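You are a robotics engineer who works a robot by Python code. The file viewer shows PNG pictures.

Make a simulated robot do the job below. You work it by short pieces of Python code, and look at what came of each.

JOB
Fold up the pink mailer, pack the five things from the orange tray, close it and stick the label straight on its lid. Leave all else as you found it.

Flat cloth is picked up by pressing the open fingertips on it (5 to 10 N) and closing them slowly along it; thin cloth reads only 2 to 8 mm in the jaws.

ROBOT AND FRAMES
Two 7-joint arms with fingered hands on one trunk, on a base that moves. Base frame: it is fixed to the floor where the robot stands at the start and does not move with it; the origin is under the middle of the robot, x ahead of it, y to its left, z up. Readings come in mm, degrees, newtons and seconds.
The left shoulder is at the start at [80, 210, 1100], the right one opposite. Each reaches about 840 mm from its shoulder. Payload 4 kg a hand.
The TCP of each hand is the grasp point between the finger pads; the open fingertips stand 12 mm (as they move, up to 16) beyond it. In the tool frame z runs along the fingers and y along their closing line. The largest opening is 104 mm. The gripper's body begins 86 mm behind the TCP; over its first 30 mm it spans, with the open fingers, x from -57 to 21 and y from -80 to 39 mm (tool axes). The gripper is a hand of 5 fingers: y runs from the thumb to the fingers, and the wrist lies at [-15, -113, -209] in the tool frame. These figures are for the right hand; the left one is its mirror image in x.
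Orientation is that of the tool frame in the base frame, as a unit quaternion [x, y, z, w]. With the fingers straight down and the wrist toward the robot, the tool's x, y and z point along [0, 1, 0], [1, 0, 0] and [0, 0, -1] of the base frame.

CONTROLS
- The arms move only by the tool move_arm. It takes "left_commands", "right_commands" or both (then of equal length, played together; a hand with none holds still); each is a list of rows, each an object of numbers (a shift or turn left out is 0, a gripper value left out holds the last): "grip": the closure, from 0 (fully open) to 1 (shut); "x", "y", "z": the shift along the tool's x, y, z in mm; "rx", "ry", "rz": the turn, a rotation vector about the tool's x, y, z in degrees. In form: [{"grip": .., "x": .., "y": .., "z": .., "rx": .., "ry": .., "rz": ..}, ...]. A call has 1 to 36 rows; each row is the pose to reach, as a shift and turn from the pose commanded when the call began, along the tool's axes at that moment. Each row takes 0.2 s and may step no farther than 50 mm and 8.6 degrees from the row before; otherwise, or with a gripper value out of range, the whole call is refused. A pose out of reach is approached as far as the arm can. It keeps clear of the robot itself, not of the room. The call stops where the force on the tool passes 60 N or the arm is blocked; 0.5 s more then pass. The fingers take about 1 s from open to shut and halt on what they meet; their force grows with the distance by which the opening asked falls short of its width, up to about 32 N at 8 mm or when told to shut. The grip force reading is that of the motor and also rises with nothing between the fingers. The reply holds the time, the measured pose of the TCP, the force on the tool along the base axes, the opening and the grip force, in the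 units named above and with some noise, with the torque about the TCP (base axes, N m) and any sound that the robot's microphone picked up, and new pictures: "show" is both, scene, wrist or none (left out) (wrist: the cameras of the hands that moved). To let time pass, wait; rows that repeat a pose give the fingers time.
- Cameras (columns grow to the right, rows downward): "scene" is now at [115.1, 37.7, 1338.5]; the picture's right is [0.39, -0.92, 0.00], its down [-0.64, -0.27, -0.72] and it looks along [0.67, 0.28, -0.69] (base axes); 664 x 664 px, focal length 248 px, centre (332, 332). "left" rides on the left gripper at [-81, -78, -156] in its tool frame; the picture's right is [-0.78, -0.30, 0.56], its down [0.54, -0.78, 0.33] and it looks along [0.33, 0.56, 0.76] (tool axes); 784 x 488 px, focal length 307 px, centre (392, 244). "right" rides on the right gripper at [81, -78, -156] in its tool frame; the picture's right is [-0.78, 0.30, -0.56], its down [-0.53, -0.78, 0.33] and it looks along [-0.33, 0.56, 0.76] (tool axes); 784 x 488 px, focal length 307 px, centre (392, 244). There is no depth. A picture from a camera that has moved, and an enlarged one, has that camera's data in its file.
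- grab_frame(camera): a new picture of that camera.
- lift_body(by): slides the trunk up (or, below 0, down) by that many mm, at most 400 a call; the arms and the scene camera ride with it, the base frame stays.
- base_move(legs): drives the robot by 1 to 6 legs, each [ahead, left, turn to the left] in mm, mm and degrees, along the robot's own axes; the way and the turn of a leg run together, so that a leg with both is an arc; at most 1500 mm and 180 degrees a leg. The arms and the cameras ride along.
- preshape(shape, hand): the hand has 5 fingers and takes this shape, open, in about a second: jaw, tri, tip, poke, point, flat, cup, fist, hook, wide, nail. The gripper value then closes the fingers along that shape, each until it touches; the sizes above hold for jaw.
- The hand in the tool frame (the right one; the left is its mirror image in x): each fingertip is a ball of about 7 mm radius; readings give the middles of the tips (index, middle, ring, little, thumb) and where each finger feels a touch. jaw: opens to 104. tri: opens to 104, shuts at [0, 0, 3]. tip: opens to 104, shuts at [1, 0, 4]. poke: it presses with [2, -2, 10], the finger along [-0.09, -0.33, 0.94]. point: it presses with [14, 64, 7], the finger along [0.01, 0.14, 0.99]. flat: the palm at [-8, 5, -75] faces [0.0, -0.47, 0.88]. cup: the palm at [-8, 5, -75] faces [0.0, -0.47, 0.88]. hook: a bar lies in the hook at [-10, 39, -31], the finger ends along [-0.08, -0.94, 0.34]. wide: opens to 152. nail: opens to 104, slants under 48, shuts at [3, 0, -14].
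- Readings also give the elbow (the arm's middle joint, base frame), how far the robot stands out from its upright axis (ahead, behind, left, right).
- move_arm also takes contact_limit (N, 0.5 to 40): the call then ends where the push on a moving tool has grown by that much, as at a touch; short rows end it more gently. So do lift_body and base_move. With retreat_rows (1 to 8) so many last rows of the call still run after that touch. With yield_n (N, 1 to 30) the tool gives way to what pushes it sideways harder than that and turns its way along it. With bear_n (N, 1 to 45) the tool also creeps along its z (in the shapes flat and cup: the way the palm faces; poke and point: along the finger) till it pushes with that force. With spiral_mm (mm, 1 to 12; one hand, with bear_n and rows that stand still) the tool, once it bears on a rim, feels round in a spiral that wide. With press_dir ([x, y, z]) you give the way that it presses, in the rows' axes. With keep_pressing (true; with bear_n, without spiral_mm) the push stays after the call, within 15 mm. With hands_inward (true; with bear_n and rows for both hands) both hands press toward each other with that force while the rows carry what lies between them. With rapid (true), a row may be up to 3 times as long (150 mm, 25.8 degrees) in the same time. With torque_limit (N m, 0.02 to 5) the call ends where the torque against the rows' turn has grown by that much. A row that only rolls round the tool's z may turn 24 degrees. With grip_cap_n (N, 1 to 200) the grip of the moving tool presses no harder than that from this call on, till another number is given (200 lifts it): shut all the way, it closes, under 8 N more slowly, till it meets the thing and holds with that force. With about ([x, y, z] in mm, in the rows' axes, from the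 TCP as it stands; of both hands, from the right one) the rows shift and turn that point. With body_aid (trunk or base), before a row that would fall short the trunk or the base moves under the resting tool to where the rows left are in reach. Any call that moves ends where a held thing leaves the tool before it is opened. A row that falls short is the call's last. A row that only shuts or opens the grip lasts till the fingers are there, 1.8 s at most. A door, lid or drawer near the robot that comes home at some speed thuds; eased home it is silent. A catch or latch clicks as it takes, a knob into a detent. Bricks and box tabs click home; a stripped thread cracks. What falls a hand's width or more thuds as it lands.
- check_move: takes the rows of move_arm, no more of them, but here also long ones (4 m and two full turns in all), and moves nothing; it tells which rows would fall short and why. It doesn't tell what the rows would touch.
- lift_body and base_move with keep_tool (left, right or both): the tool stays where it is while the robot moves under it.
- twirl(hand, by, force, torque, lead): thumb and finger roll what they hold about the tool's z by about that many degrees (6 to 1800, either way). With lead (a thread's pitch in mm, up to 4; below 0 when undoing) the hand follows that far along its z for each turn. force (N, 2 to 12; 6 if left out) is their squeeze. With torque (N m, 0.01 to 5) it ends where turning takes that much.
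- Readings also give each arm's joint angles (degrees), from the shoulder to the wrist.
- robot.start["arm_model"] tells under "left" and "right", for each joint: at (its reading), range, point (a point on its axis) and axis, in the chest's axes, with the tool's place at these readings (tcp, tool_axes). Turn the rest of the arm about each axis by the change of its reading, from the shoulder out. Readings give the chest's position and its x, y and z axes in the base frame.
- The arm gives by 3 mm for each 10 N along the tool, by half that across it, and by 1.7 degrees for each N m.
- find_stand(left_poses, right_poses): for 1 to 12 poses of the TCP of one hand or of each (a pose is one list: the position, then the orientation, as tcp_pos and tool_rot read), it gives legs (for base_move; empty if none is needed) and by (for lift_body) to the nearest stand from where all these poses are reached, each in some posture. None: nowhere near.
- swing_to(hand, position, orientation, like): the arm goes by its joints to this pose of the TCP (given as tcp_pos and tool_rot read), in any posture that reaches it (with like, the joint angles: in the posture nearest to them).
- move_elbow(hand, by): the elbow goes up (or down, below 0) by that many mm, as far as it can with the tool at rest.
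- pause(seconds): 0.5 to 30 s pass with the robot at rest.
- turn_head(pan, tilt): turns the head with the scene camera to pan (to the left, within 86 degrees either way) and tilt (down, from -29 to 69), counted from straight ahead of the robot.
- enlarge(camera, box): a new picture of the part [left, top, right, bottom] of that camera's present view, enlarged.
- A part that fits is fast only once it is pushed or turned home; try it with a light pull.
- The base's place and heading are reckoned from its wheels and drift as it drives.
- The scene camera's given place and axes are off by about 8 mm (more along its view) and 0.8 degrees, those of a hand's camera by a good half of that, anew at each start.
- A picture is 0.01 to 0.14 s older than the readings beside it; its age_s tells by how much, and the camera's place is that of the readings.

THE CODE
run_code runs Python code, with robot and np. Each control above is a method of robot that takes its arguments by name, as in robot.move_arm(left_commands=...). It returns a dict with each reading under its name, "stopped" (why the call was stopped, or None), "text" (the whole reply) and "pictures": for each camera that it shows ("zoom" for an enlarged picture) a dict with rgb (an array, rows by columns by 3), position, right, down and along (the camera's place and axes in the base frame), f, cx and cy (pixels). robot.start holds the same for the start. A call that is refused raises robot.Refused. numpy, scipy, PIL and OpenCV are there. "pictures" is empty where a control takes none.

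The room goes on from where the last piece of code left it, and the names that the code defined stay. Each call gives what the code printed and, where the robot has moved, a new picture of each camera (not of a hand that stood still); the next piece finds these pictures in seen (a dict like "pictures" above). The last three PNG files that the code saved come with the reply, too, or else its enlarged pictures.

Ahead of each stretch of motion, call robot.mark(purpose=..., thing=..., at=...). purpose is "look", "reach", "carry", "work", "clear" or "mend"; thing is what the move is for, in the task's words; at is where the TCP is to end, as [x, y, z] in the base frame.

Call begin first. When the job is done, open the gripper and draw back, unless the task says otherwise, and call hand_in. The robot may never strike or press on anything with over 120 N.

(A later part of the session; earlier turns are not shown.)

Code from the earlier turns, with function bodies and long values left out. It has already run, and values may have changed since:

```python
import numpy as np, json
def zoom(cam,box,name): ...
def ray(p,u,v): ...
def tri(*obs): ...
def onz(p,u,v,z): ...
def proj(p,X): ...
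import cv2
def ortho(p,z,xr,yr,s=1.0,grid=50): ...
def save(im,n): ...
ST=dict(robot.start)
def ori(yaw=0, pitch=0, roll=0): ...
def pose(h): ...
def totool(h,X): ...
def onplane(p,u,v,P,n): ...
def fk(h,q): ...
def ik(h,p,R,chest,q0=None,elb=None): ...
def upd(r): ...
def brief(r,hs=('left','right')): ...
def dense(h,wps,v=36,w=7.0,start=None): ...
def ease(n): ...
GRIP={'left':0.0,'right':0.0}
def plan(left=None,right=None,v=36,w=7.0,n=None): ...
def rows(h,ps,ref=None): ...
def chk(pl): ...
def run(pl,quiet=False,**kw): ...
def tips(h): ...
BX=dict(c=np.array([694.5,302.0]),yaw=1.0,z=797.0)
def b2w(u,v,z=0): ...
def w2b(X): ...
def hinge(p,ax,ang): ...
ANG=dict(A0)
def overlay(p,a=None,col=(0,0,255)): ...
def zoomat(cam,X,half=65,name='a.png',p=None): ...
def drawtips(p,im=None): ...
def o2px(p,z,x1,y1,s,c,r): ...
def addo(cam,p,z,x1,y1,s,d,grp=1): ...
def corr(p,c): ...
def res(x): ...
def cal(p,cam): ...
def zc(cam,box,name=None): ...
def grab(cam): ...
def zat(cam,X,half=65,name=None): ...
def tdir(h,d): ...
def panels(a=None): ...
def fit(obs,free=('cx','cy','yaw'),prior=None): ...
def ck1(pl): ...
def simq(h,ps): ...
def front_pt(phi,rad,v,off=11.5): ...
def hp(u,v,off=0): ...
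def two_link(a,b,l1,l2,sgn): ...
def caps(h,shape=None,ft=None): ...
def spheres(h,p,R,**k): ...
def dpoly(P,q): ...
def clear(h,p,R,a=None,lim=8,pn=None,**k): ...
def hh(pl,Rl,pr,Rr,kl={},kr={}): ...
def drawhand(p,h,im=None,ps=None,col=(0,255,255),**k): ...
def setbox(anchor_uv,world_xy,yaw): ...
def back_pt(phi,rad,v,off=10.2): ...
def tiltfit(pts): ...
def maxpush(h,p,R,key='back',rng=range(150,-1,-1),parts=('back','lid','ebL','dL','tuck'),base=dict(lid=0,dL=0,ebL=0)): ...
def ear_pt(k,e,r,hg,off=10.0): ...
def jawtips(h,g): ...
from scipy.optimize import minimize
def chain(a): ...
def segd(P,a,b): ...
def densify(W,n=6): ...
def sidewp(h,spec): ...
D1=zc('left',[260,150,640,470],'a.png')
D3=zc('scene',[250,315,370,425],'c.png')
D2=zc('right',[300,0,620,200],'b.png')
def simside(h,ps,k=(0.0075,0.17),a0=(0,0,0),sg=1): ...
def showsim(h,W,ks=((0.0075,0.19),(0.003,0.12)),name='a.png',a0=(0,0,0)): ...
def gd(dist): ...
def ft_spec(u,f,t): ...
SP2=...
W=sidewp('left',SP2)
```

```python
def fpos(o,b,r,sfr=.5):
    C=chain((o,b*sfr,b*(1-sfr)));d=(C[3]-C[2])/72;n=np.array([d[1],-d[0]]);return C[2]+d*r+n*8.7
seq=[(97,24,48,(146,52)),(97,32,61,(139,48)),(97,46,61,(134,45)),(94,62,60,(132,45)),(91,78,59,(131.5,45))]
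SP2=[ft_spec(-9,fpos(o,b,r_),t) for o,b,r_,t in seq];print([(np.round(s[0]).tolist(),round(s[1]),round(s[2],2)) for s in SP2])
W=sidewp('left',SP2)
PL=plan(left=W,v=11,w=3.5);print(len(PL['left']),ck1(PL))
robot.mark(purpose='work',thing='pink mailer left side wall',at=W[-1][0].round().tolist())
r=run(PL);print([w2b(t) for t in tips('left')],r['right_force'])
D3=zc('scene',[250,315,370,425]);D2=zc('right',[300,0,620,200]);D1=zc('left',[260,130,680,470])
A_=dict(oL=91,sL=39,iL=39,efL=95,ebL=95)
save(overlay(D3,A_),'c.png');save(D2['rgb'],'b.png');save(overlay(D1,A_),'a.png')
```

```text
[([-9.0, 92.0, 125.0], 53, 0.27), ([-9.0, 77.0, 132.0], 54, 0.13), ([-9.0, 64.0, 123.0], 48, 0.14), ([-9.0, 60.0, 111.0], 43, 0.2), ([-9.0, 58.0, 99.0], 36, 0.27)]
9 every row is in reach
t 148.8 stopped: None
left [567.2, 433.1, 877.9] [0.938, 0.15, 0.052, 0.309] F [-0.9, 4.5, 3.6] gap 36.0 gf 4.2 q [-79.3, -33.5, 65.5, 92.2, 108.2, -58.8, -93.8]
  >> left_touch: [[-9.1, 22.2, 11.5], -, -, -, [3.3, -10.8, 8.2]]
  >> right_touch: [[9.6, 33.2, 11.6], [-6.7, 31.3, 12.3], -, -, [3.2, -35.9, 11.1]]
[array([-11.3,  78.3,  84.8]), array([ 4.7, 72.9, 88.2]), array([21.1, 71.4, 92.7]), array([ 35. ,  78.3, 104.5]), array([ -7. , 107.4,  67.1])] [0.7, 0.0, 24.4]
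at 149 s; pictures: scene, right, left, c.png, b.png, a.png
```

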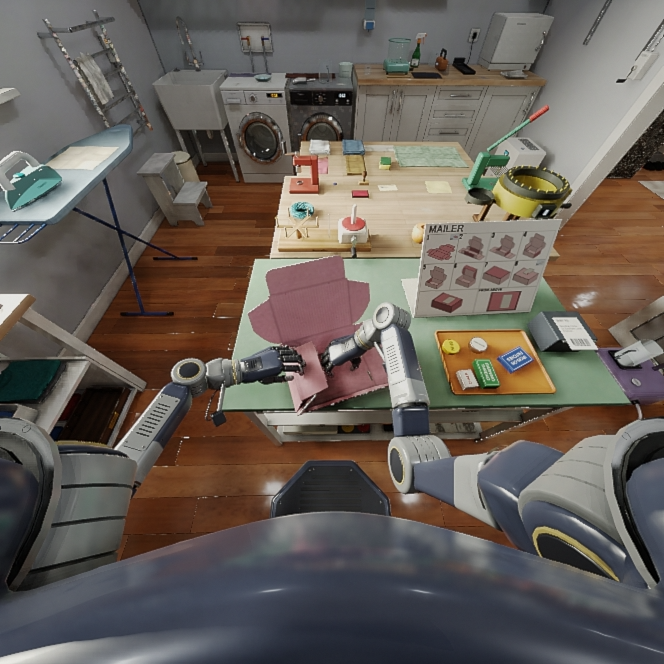

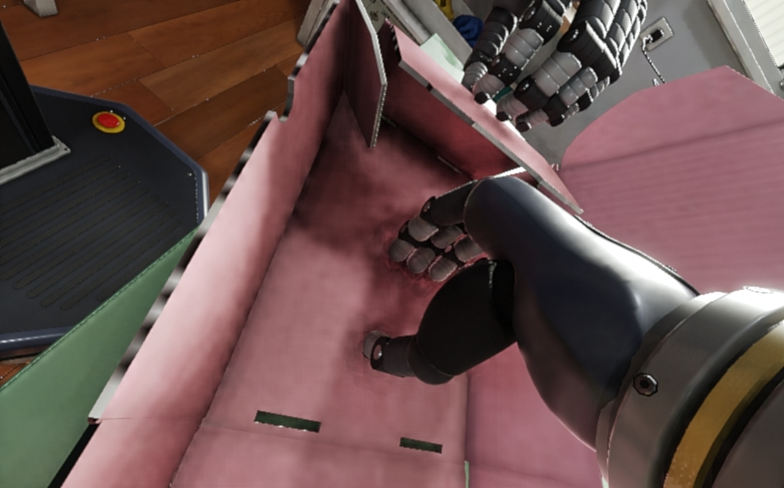

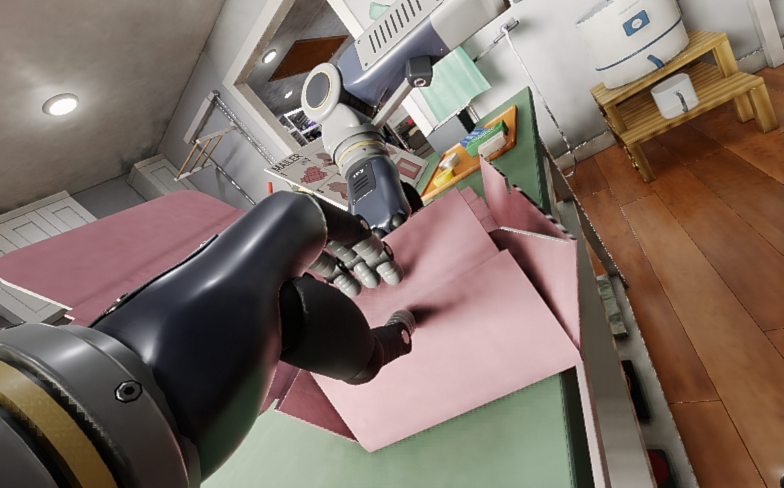

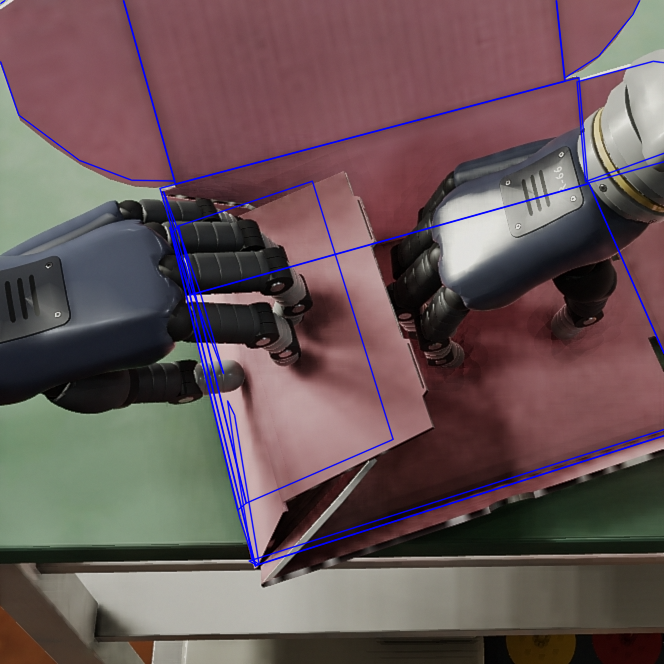

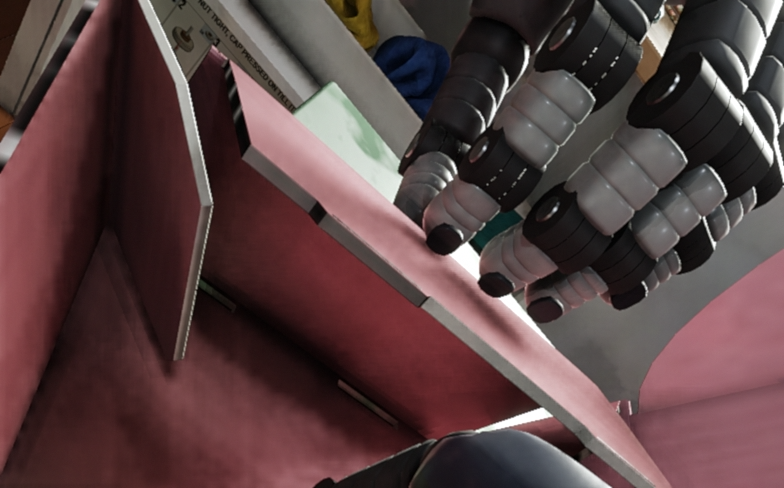

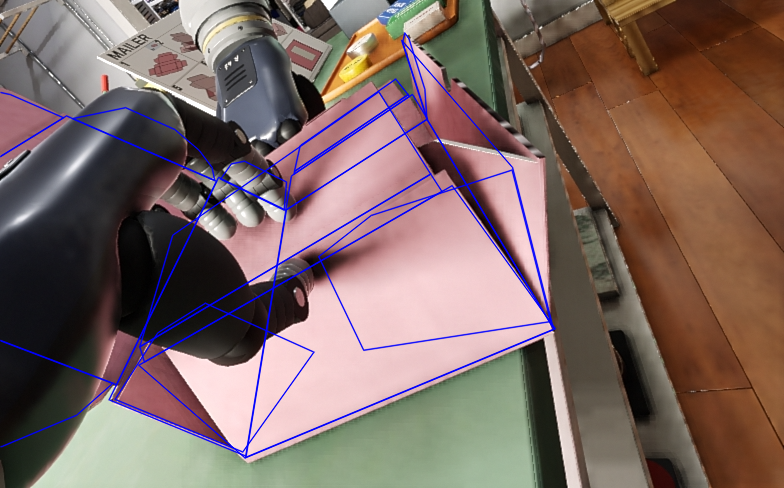

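```python
print(ST['left_fingertips'])
W=sidewp('left',[ft_spec(-9,(60,109),(138,49))]);print(W[0][2])
p,R=pose('left');g=min(W[0][2],.2)
robot.mark(purpose='mend',thing='pink mailer left side wall',at=W[0][0].round().tolist())
r=run({'left':[((p+W[0][0])/2,W[0][1],g),(W[0][0],W[0][1],g),(W[0][0],W[0][1],g),(W[0][0],W[0][1],g)]});print([w2b(t) for t in tips('left')],r['left_fingertips'])
D3=zc('scene',[250,315,370,425]);D2=zc('right',[290,0,610,200]);D1=zc('left',[260,130,680,470])
A_=dict(oL=91,sL=33,iL=33,efL=95,ebL=95)
save(overlay(D3,A_),'c.png');save(D2['rgb'],'b.png');save(overlay(D1,A_),'a.png')
```

```text
[[-4.6, 21.6, 3.2], [11.4, 28.0, 3.8], [27.8, 32.0, 1.2], [41.7, 33.4, -12.4], [-0.3, -12.3, 0.1]]
0.19592683198859648
t 150.2 stopped: None
left [564.7, 432.7, 886.0] [0.935, 0.146, 0.049, 0.32] F [0.2, 0.9, 0.7] gap 83.9 gf 0.1 q [-78.1, -33.7, 65.2, 93.0, 109.3, -60.0, -93.8]
  >> left_touch: [-, [12.4, 51.7, 10.7], -, -, -]
  >> right_touch: [[9.8, 33.0, 11.8], [-7.4, 31.3, 12.0], -, -, [2.7, -36.2, 11.3]]
[array([-15.4,  57. , 109. ]), array([  1.6,  56.5, 110.5]), array([ 18.1,  57.6, 113. ]), array([ 33.5,  68.7, 122.4]), array([ -9.3, 135.8,  49.5])] [[-6.0, 48.6, 4.3], [11.0, 49.8, 3.3], [27.4, 50.5, 0.6], [42.8, 47.5, -13.7], [-0.2, -50.1, 3.0]]
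at 150 s; pictures: scene, left, c.png, b.png, a.png
```

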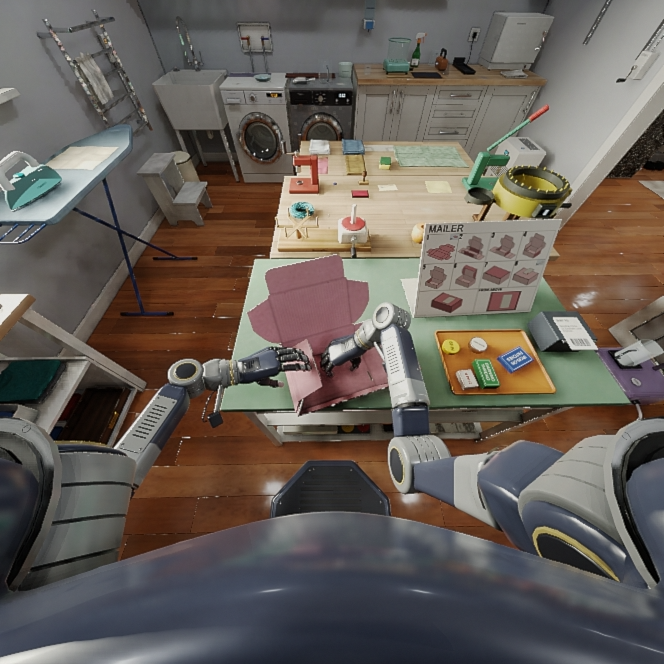

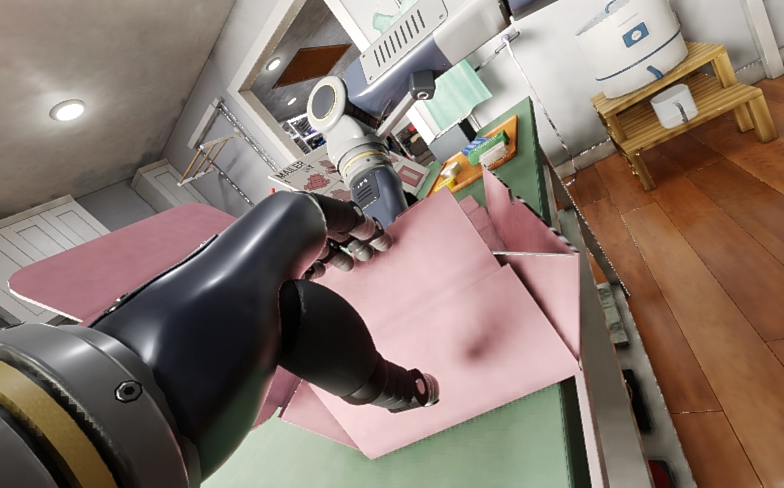

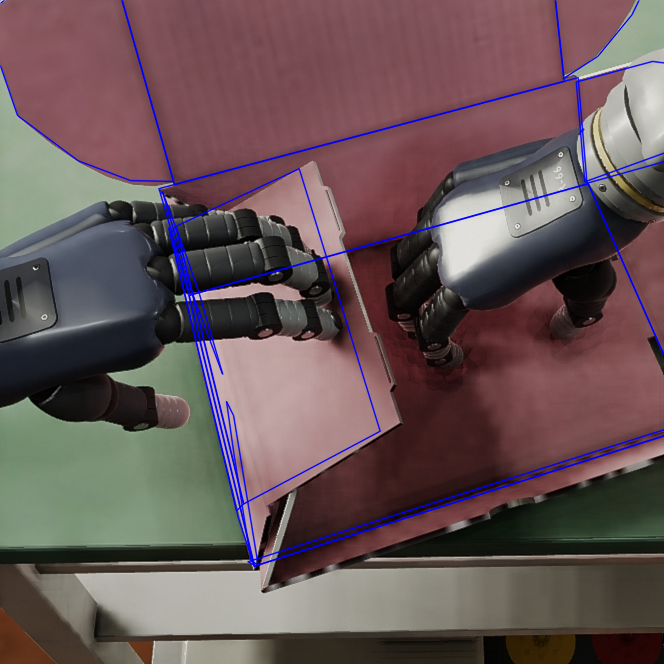

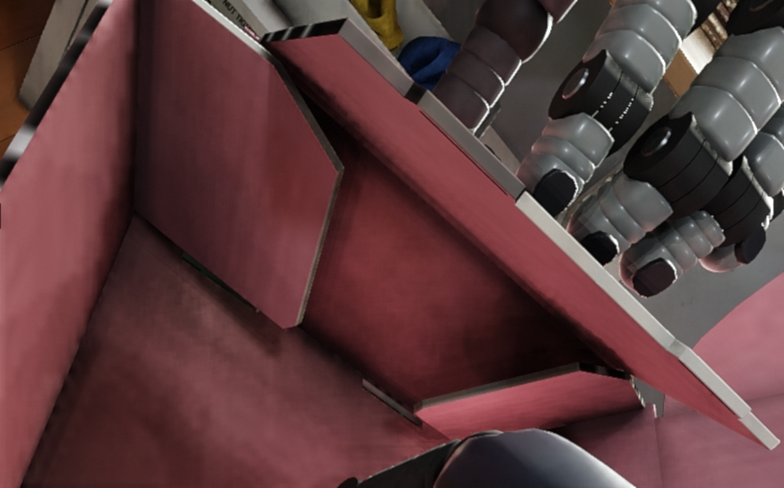

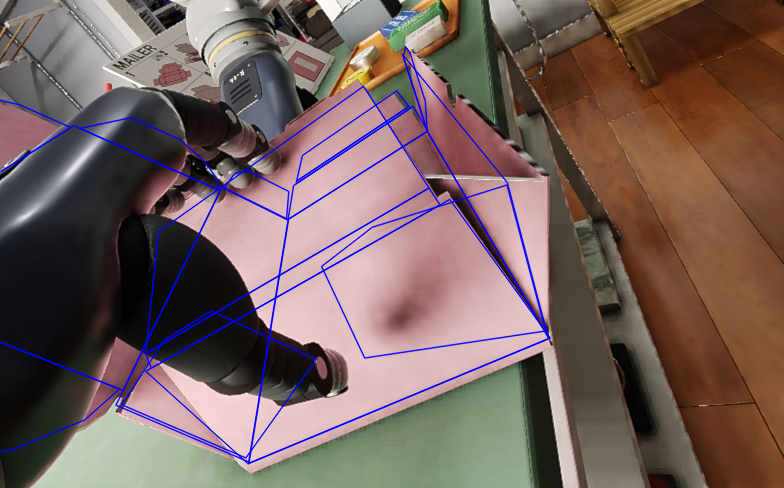

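```python
ANG.update(oL=103,sL=28,iL=28,efL=115,ebL=115,front=62)
def fit2(obs,free,tie=None):
    fit(obs,free)
fit([(D1,'oL',0,549,341),(D1,'oL',1,249,467),(D1,'oL',3,448,192),(D3,'oL',3,268,506),(D1,'iL',3,363,81),(D1,'front',2,549,177),(D3,'iL',2,315,162),(D3,'iL',3,401,423),(D3,'iL',0,274,503),(D3,'front',2,265,586),(D3,'back',2,164,190),(D3,'back',3,578,80),(D2,'base',3,133,213),(D2,'efL',2,339,169),(D2,'efL',3,274,65),(D2,'ebL',2,580,370),(D2,'ebL',1,416,409),(D2,'efL',1,292,331),(D2,'back',2,659,402),(D2,'iL',3,340,32),(D2,'iL',2,772,449)],free=('cx','cy','yaw','oL','sL','iL','efL','ebL','front','back'))
save(overlay(D3),'c.png');save(overlay(D2),'b.png');print([w2b(t) for t in tips('left')]);print({k:[w2b(x).tolist() for x in panels()[k]] for k in('efL','ebL','oL','iL')})
```

```text
{'cx': 603.6, 'cy': 341.8, 'yaw': 18.1, 'oL': 100.5, 'sL': 2.7, 'iL': 51.8, 'efL': 125.2, 'ebL': 122.7, 'front': 64.7, 'back': 64.2} res [1.9 2.1 3.1 2.7 2.1 1.8 1.  0.4 3.9 4.2 2.9 2.3 2.  0.2 0.8 0.6 3.  2.5
 0.8 0.2 0.6]
[array([-15. ,  57.5, 109. ]), array([  2. ,  57. , 110.5]), array([ 18.4,  58. , 113. ]), array([ 33.9,  69.1, 122.4]), array([ -8.8, 136.2,  49.5])]
{'efL': [[-79.2, 117.0, 1.8], [-24.3, 74.2, 27.8], [-47.1, 74.2, 76.0], [-71.3, 88.9, 78.1], [-108.7, 117.0, 64.2]], 'ebL': [[79.2, 117.0, 1.8], [22.9, 76.9, 29.0], [46.0, 76.9, 77.0], [70.8, 90.7, 78.7], [109.2, 117.0, 63.9]], 'oL': [[-78.8, 119.0, 0.0], [78.8, 119.0, 0.0], [78.8, 105.4, 73.8], [-78.8, 105.4, 73.8]], 'iL': [[-75.0, 103.8, 80.6], [75.0, 103.8, 80.6], [71.7, 38.9, 111.0], [-71.7, 38.9, 111.0]]}
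at 150 s; pictures: c.png, b.png
```

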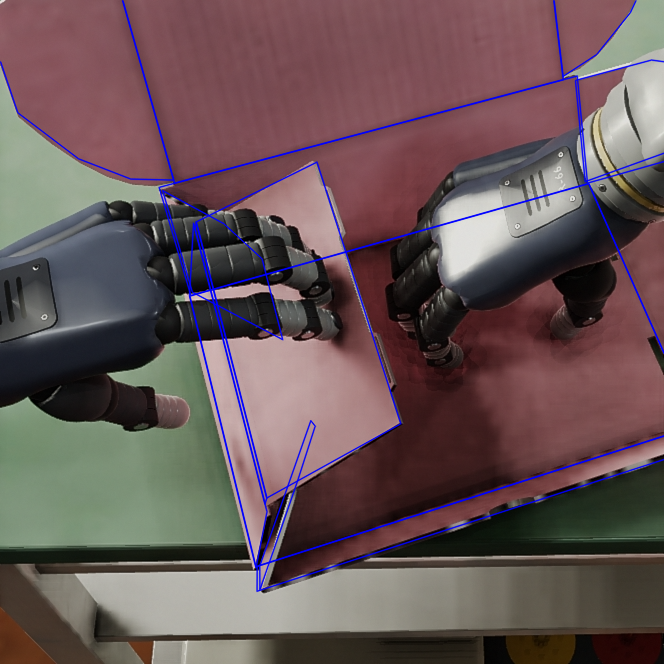

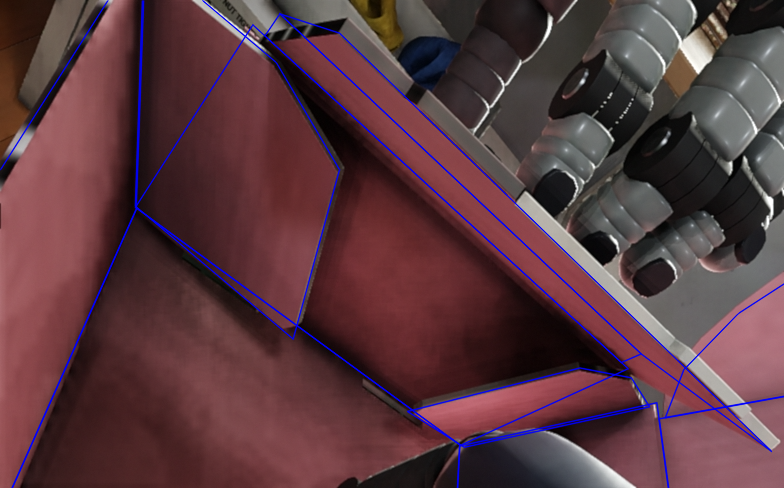

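```python
print(list(ST.keys()));print(BX,ANG,GRIP)
S=grab('scene');Lp=grab('left');Rp=grab('right')
z1=zat('scene',b2w(0,20,30),110,'a.png')
save(np.vstack([Lp['rgb'],Rp['rgb']]),'b.png')
```

```text
['stopped', 'text', 'time', 'left_tcp_pos', 'left_tool_rot', 'left_force', 'left_ft_torque', 'left_finger_gap', 'left_grasp_force', 'left_shape', 'left_fingertips', 'left_joint angles', 'left_elbow', 'right_tcp_pos', 'right_tool_rot', 'right_force', 'right_ft_torque', 'right_finger_gap', 'right_grasp_force', 'right_shape', 'right_fingertips', 'right_joint angles', 'right_elbow', 'trunk travel left (down, up)', 'robot x, y, heading', 'stands out', 'chest position', 'chest axes', 'head pan, tilt', 'pictures', 'arm_model', "left joints allow a turn about the tool's z of", "right joints allow a turn about the tool's z of", 'left_mean force', 'right_mean force', 'right_still pressing with', 'right_touch', 'left_touch']
{'c': array([603.57544538, 341.81432815]), 'yaw': np.float64(18.05722298656536), 'z': 803.4} {'front': np.float64(64.66052476176279), 'back': np.float64(64.21588124763417), 'lid': np.float64(-2.8013112694446995), 'tuck': 0, 'efL': np.float64(125.17162006244085), 'efR': -10, 'ebL': np.float64(122.67423968025571), 'ebR': np.float64(-6.594910014912315), 'oL': np.float64(100.45518662690058), 'oR': 0, 'sL': np.float64(2.6851983245646203), 'sR': 0, 'iL': np.float64(51.760458100378635), 'iR': 0, 'dL': np.float64(4.49389135056305), 'dR': 0} {'left': 0.19592683198859648, 'right': 0.5}
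at 150 s; pictures: a.png, b.png
```

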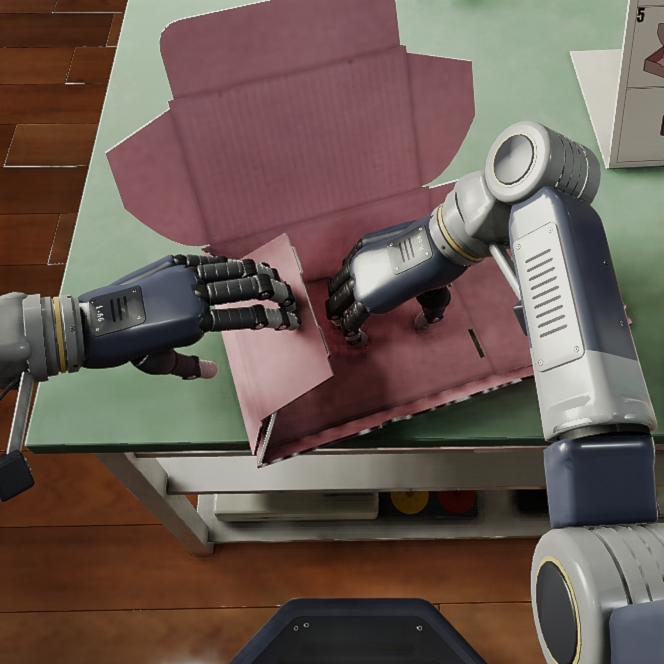

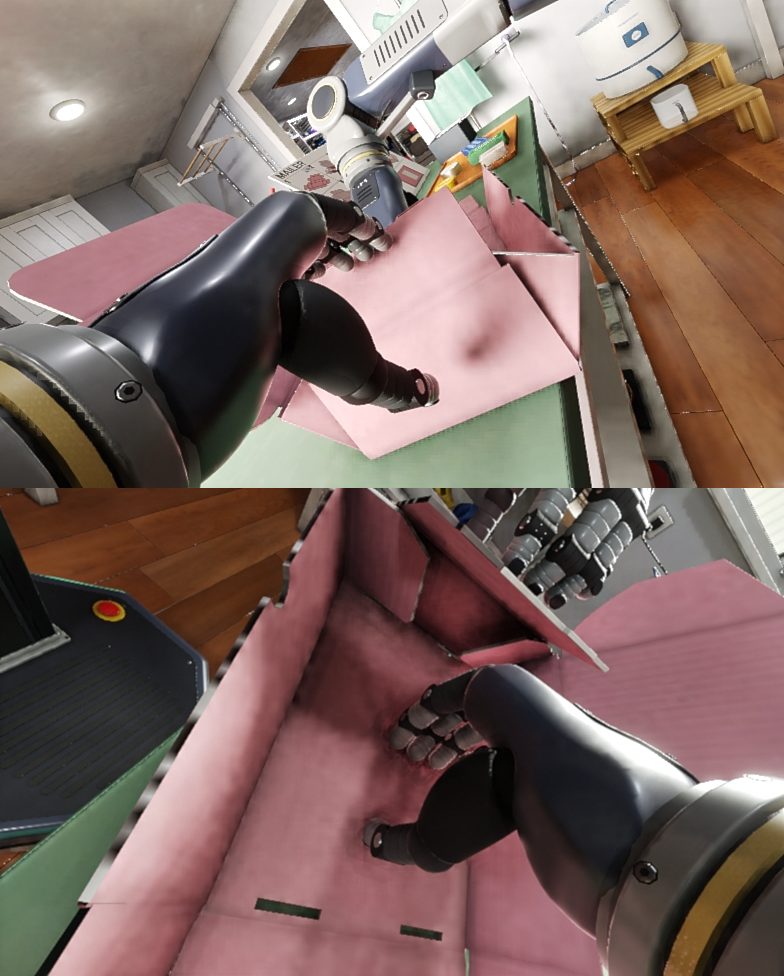

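```python
zr=zc('right',[250,0,650,249]);save(np.vstack([zr['rgb'],drawtips(zr,overlay(zr))]),'a.png')
zs=zat('scene',b2w(0,80,40),60);save(np.hstack([zs['rgb'],drawtips(zs,overlay(zs))]),'b.png')
print(tips('left'),[w2b(t).round() for t in tips('left')])
print([w2b(t).round() for t in tips('right')])
pn=panels()
for k in ['efL','ebL','oL','iL']:
    print(k,[w2b(x).round().tolist() for x in pn[k]])
```

```text
[[571.5 391.8 912.4]
 [587.8 396.6 913.9]
 [603.1 402.7 916.4]
 [614.4 418.  925.8]
 [553.  468.6 852.9]] [array([-15.,  58., 109.]), array([  2.,  57., 110.]), array([ 18.,  58., 113.]), array([ 34.,  69., 122.]), array([ -9., 136.,  50.])]
[array([-5., -7.,  8.]), array([12., -9.,  8.]), array([29., -9., 12.]), array([44., -8., 24.]), array([ -7., -71.,  10.])]
efL [[-79.0, 117.0, 2.0], [-24.0, 74.0, 28.0], [-47.0, 74.0, 76.0], [-71.0, 89.0, 78.0], [-109.0, 117.0, 64.0]]
ebL [[79.0, 117.0, 2.0], [23.0, 77.0, 29.0], [46.0, 77.0, 77.0], [71.0, 91.0, 79.0], [109.0, 117.0, 64.0]]
oL [[-79.0, 119.0, 0.0], [79.0, 119.0, 0.0], [79.0, 105.0, 74.0], [-79.0, 105.0, 74.0]]
iL [[-75.0, 104.0, 81.0], [75.0, 104.0, 81.0], [72.0, 39.0, 111.0], [-72.0, 39.0, 111.0]]
at 150 s; pictures: a.png, b.png
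```

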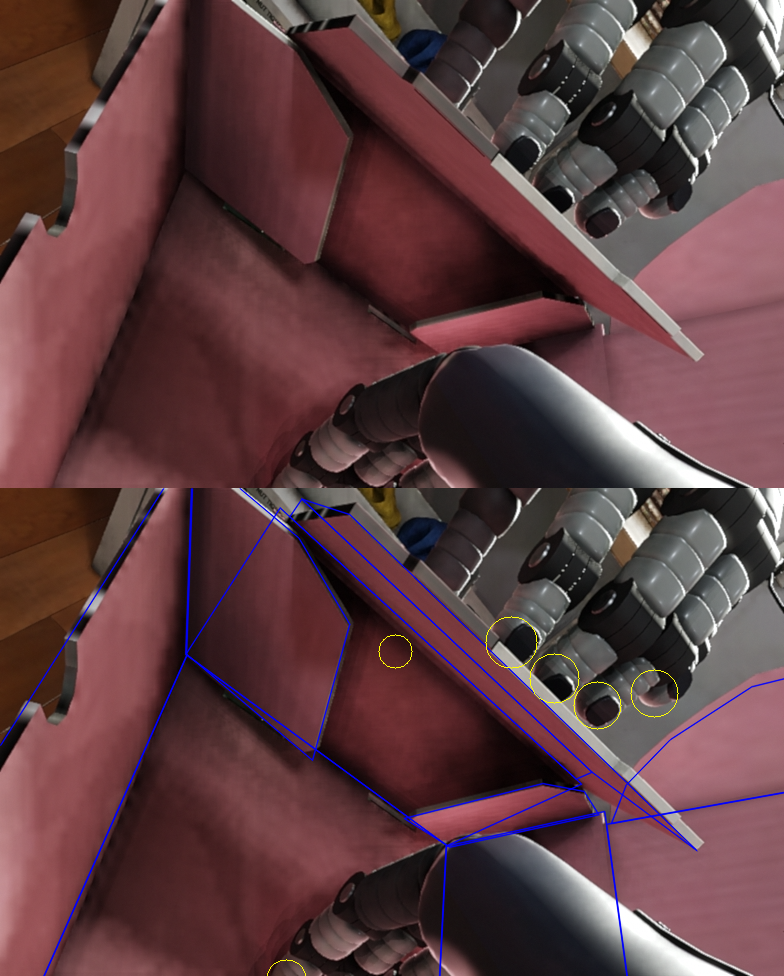

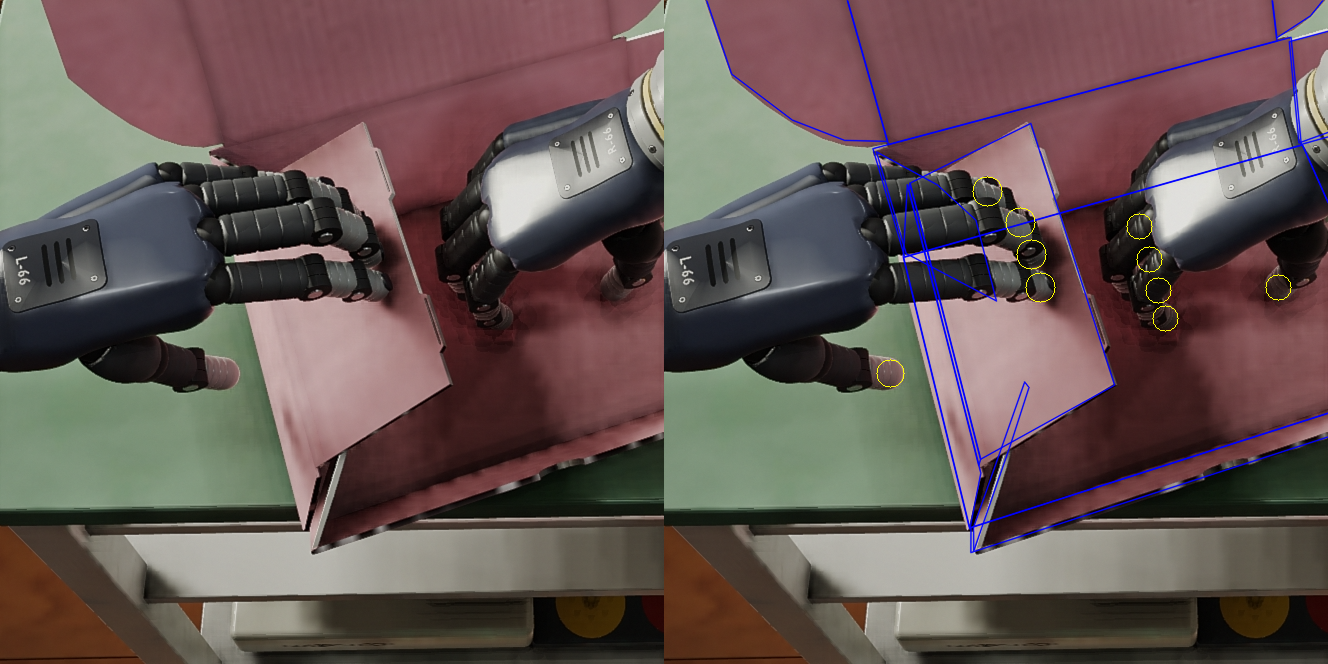

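```python
zl=zc('left',[440,190,640,380]);save(np.hstack([zl['rgb'],overlay(zl)]),'a.png')
zr=zc('right',[350,0,480,81]);zr2=zc('right',[480,110,610,191]);save(np.vstack([zr['rgb'],zr2['rgb']]),'b.png')
zs=zat('scene',b2w(-80,100,70),25);save(np.hstack([zs['rgb'],overlay(zs)]),'c.png')
```

```text
at 150 s; pictures: a.png, b.png, c.png
```

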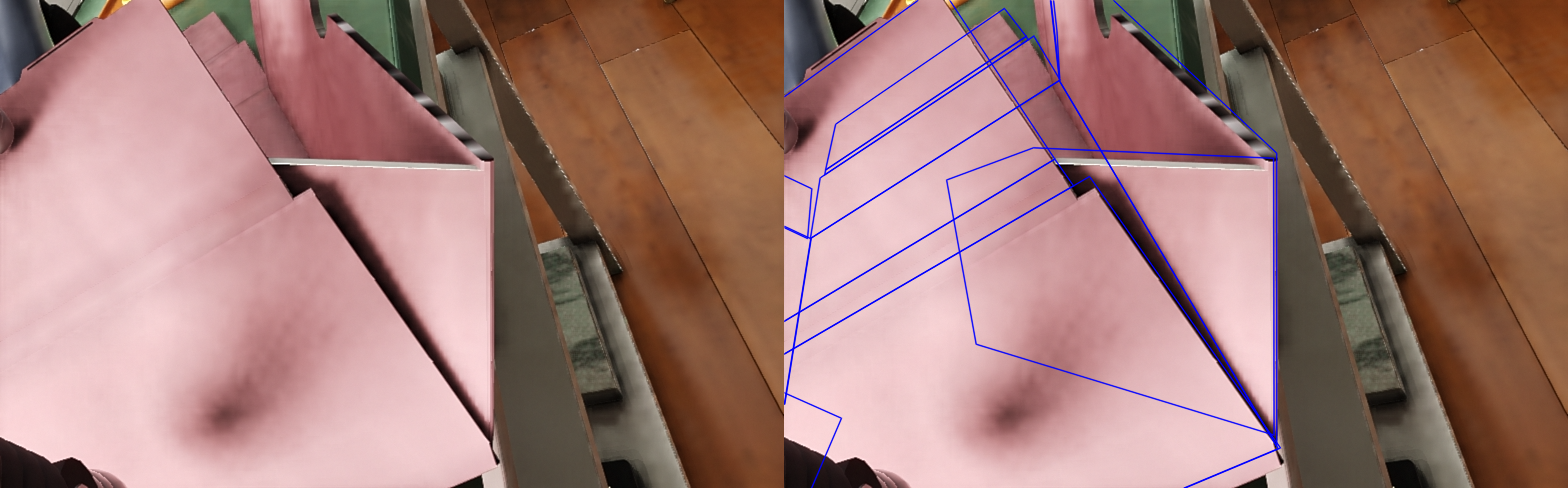

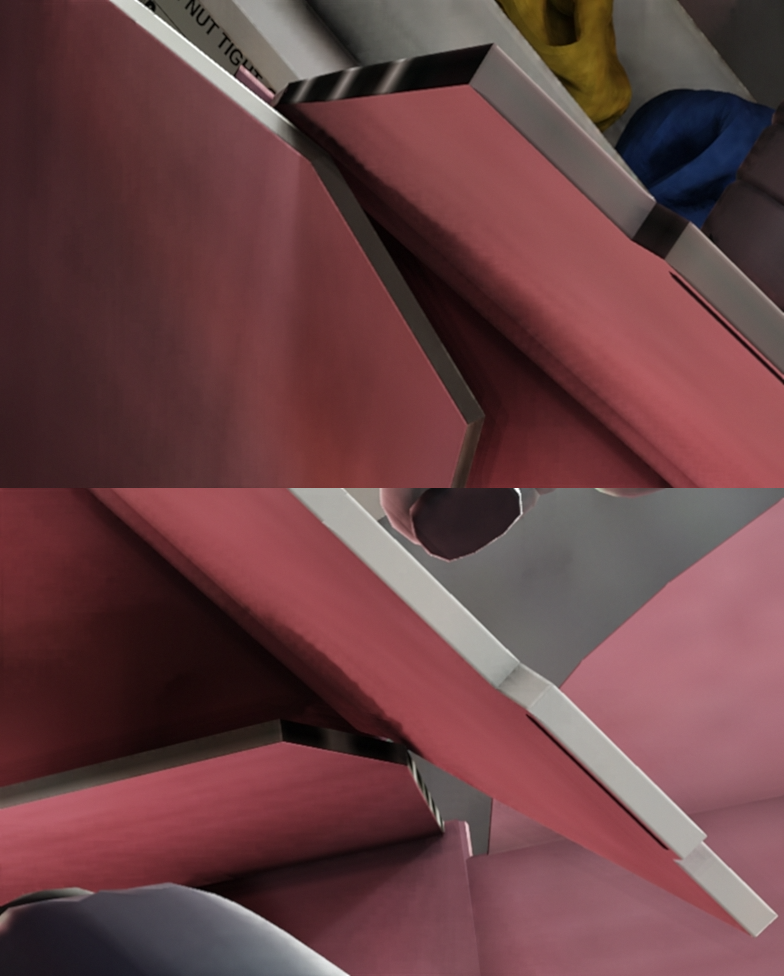

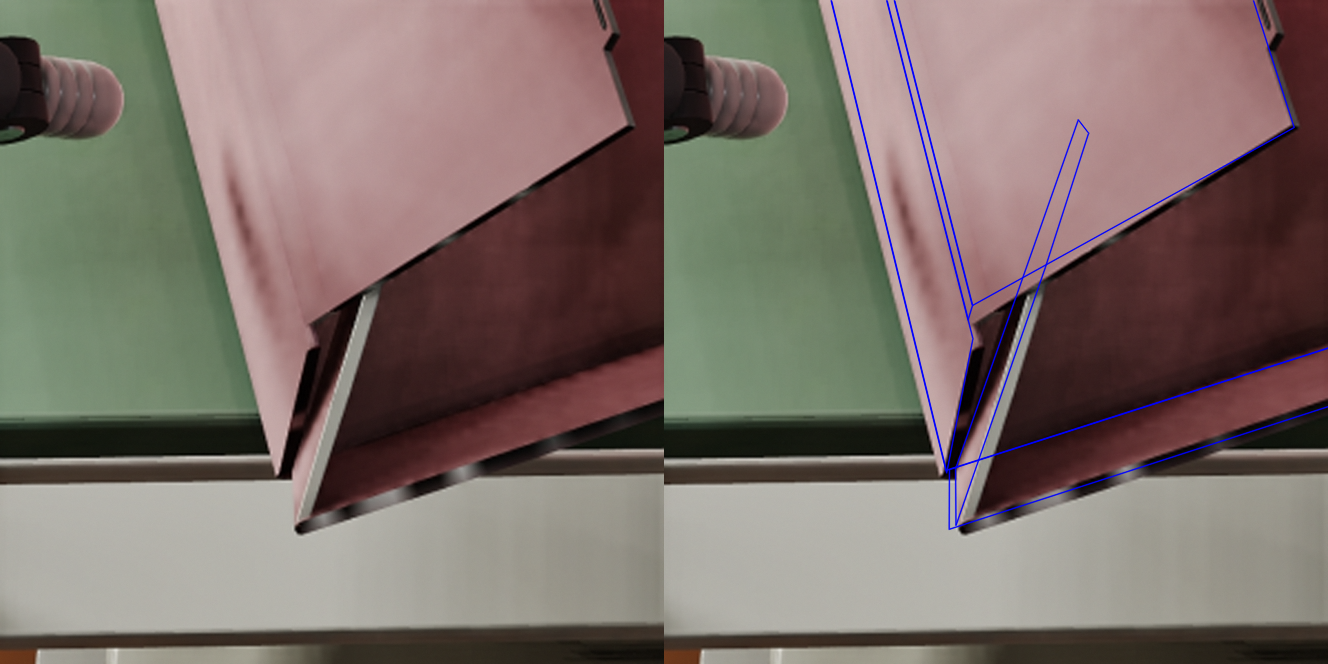

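```python
def T2(*o):
    x,r=tri(*o);return w2b(x).round(1),r
print('outer top',T2((zl,311,188),(zs,307,348)))
print('notch',T2((zl,294,197),(zs,308,324)))
print('outer bottom',T2((zl,491,441),(zs,277,476)))
print('tip top',T2((zs,629,124),(zr,495,44)))
print('front top corner',T2((zl,492,160),(zs,297,530)))
print('ear under',T2((zl,272,160),(zs,370,292)))
r=upd(robot.check_move(left_commands=[{'x':0}]));
print(ST['left_force'],ST.get('left_mean force'),ST['left_touch'],ST['left_fingertips'])
for n in ['left','right']:
    print(n,[(c[0],w2b(pose(n)[0]+pose(n)[1]@c[1]).round().tolist(),w2b(pose(n)[0]+pose(n)[1]@c[2]).round().tolist(),c[3]) for c in caps(n)[:6]+caps(n)[12:16]])
```

```text
outer top (array([-78.9, 106.2,  71. ]), [0.5, 0.5])
notch (array([-74.6, 105. ,  70.5]), [0.3, 0.3])
outer bottom (array([-79.4, 120. ,   3.2]), [0.7, 0.7])
tip top (array([-72. ,  39.1, 113.5]), [0.0, 0.0])
front top corner (array([-109.2,  116.4,   63. ]), [0.2, 0.2])
ear under (array([-73.9,  92.2,  74.2]), [0.1, 0.1])
[0.2, 0.9, 0.7] [-0.25, 0.97, 0.94] [None, [12.4, 51.7, 10.7], None, None, None] [[-6.0, 48.6, 4.3], [11.0, 49.8, 3.3], [27.4, 50.5, 0.6], [42.8, 47.5, -13.7], [-0.2, -50.1, 3.0]]
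left [('f0', [-14.0, 126.0, 162.0], [-15.0, 83.0, 147.0], 9.5), ('f0', [-15.0, 83.0, 147.0], [-15.0, 69.0, 127.0], 8.5), ('t0', [-15.0, 69.0, 127.0], [-15.0, 57.0, 109.0], 7.2), ('f1', [2.0, 126.0, 165.0], [2.0, 84.0, 148.0], 9.5), ('f1', [2.0, 84.0, 148.0], [2.0, 69.0, 128.0], 8.5), ('t1', [2.0, 69.0, 128.0], [2.0, 57.0, 110.0], 7.2), ('thenar', [-8.0, 166.0, 140.0], [-8.0, 161.0, 116.0], 19), ('th1', [-8.0, 166.0, 140.0], [-8.0, 158.0, 100.0], 13), ('th2', [-8.0, 158.0, 100.0], [-9.0, 148.0, 69.0], 10.5), ('t4', [-9.0, 148.0, 69.0], [-9.0, 136.0, 50.0], 8.2)]
right [('f0', [-6.0, -12.0, 91.0], [-4.0, 2.0, 48.0], 9.5), ('f0', [-4.0, 2.0, 48.0], [-4.0, 4.0, 23.0], 8.5), ('t0', [-4.0, 4.0, 23.0], [-5.0, -7.0, 8.0], 7.2), ('f1', [11.0, -12.0, 94.0], [13.0, 5.0, 52.0], 9.5), ('f1', [13.0, 5.0, 52.0], [12.0, -2.0, 28.0], 8.5), ('t1', [12.0, -2.0, 28.0], [12.0, -9.0, 8.0], 7.2), ('thenar', [-6.0, -57.0, 98.0], [-8.0, -71.0, 79.0], 19), ('th1', [-6.0, -57.0, 98.0], [-9.0, -81.0, 66.0], 13), ('th2', [-9.0, -81.0, 66.0], [-8.0, -78.0, 33.0], 10.5), ('t4', [-8.0, -78.0, 33.0], [-7.0, -71.0, 10.0], 8.2)]
at 150 s; pictures: scene
```

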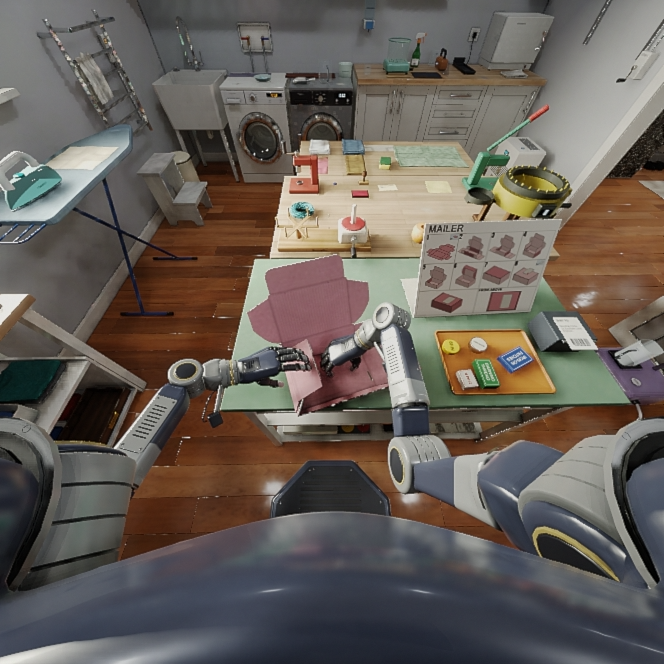

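```python
ANG['sL']=45;ANG['iL']=2
p0,R_=pose('left');f0=np.mean([w2b(t) for t in tips('left')[:2]],0)
def dv(v,z,u=None): return b2w(f0[0] if u is None else u,v,z)-b2w(*f0)
W=[(p0+dv(v,z),R_,None) for v,z in[(75,117),(93,123),(118,127),(142,127)]]
pl=plan(left=W,v=16)
pl={'left':[(a[0],a[1],None) for a in pl['left']]}
print(len(pl['left']),ck1(pl))
robot.mark(purpose='mend',thing='left side wall of the pink mailer',at=W[-1][0].round().tolist())
r=run(pl)
print(r['left_touch'] if 'left_touch' in r else None)
S=grab('scene');zs=zat('scene',b2w(0,70,50),85,'a.png');zr=zc('right',[200,0,700,311],'b.png')
```

```text
7 every row is in reach
t 152.1 stopped: None
left [538.1, 512.9, 904.2] [0.935, 0.146, 0.049, 0.319] F [-0.2, 0.0, 0.1] gap 83.6 gf 0.0 q [-70.9, -41.8, 68.4, 92.5, 117.0, -71.0, -97.9]
  >> right_touch: [[9.9, 33.0, 11.5], [-7.0, 31.0, 11.6], -, -, [3.5, -35.6, 10.6]]
None
at 152 s; pictures: scene, left, a.png, b.png
```

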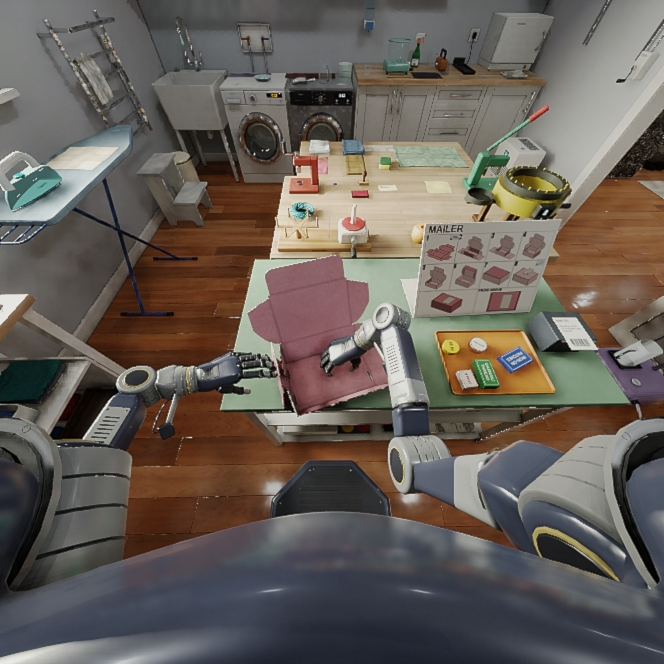

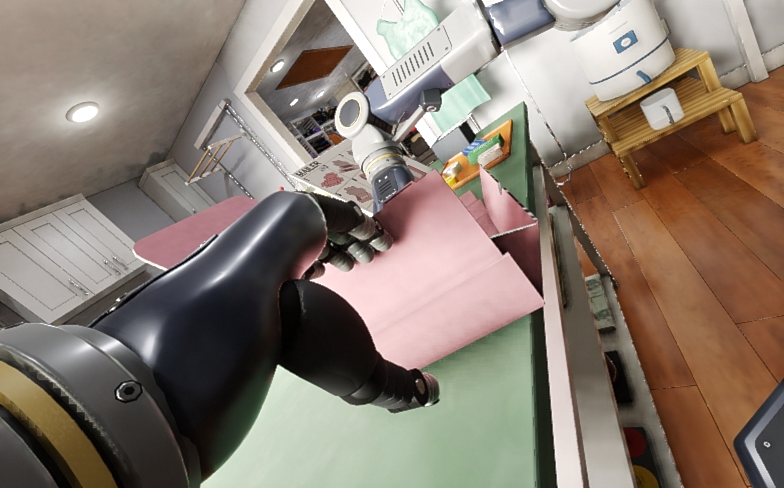

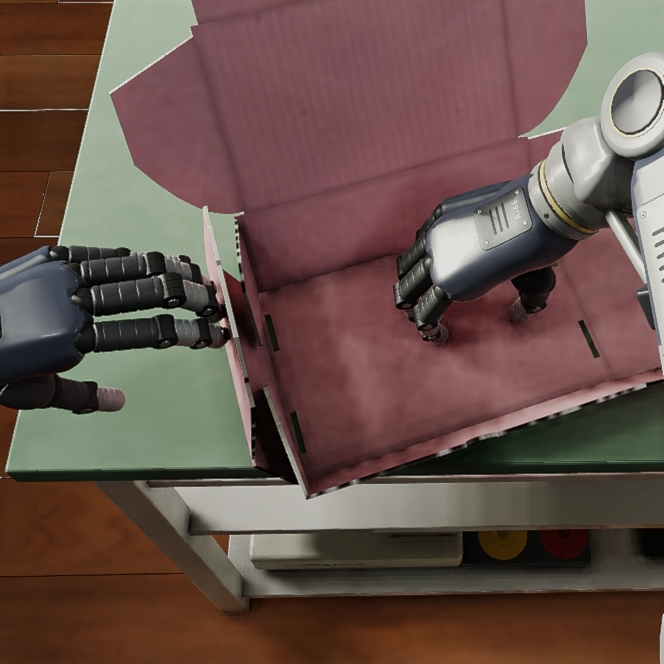

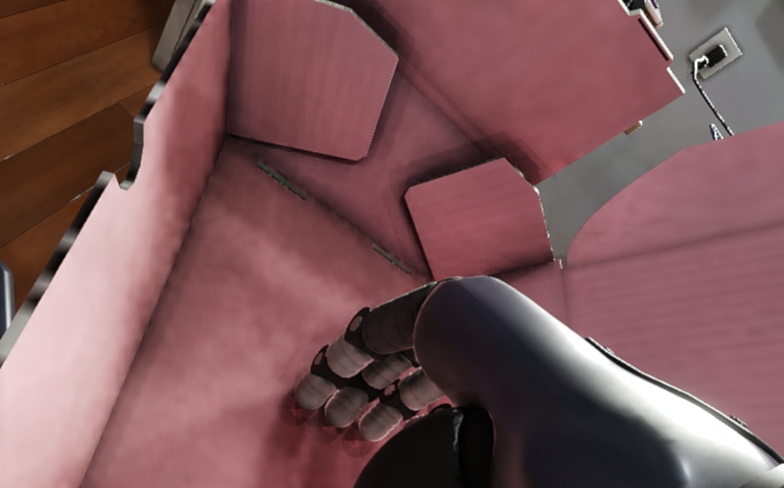

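```python
ANG.update(oL=65,sL=35,iL=0,efL=90,ebL=90)
obs=[(zr,'efL',1,362,160),(zr,'efL',2,398,60),(zr,'efL',3,350,8),(zr,'ebL',1,405,192),(zr,'ebL',2,505,157),(zr,'ebL',3,538,192),(zr,'ebL',4,553,260),(zr,'iL',2,683,93),
(zs,'front',2,306,497),(zs,'iL',3,253,405),(zs,'iL',2,208,207),(zs,'oL',3,256,466),(zs,'back',2,241,213),(zs,'dL',3,133,165),(zs,'dL',4,111,93)]
fit(obs,free=('front','back','efL','ebL','oL','sL','lid','dL'))
save(np.hstack([overlay(zs)]),'a.png');save(overlay(zr),'b.png')
print([w2b(t).round() for t in tips('left')])
print(chain((ANG['oL'],ANG['sL'],ANG['iL'])).round())
```

```text
{'front': 65.4, 'back': 64.1, 'efL': 83.5, 'ebL': 86.3, 'oL': 68.9, 'sL': 33.2, 'lid': -1.8, 'dL': 6.6} res [2.5 2.6 1.3 2.2 0.1 0.9 2.8 2.9 2.4 0.1 1.8 4.8 5.7 1.1 0.5]
[array([-16., 142., 127.]), array([  2., 142., 127.]), array([ 18., 142., 131.]), array([ 33., 154., 142.]), array([ -9., 221.,  68.])]
[[120.  -2.]
 [147.  68.]
 [146.  75.]
 [131. 146.]]
at 152 s; pictures: a.png, b.png
```

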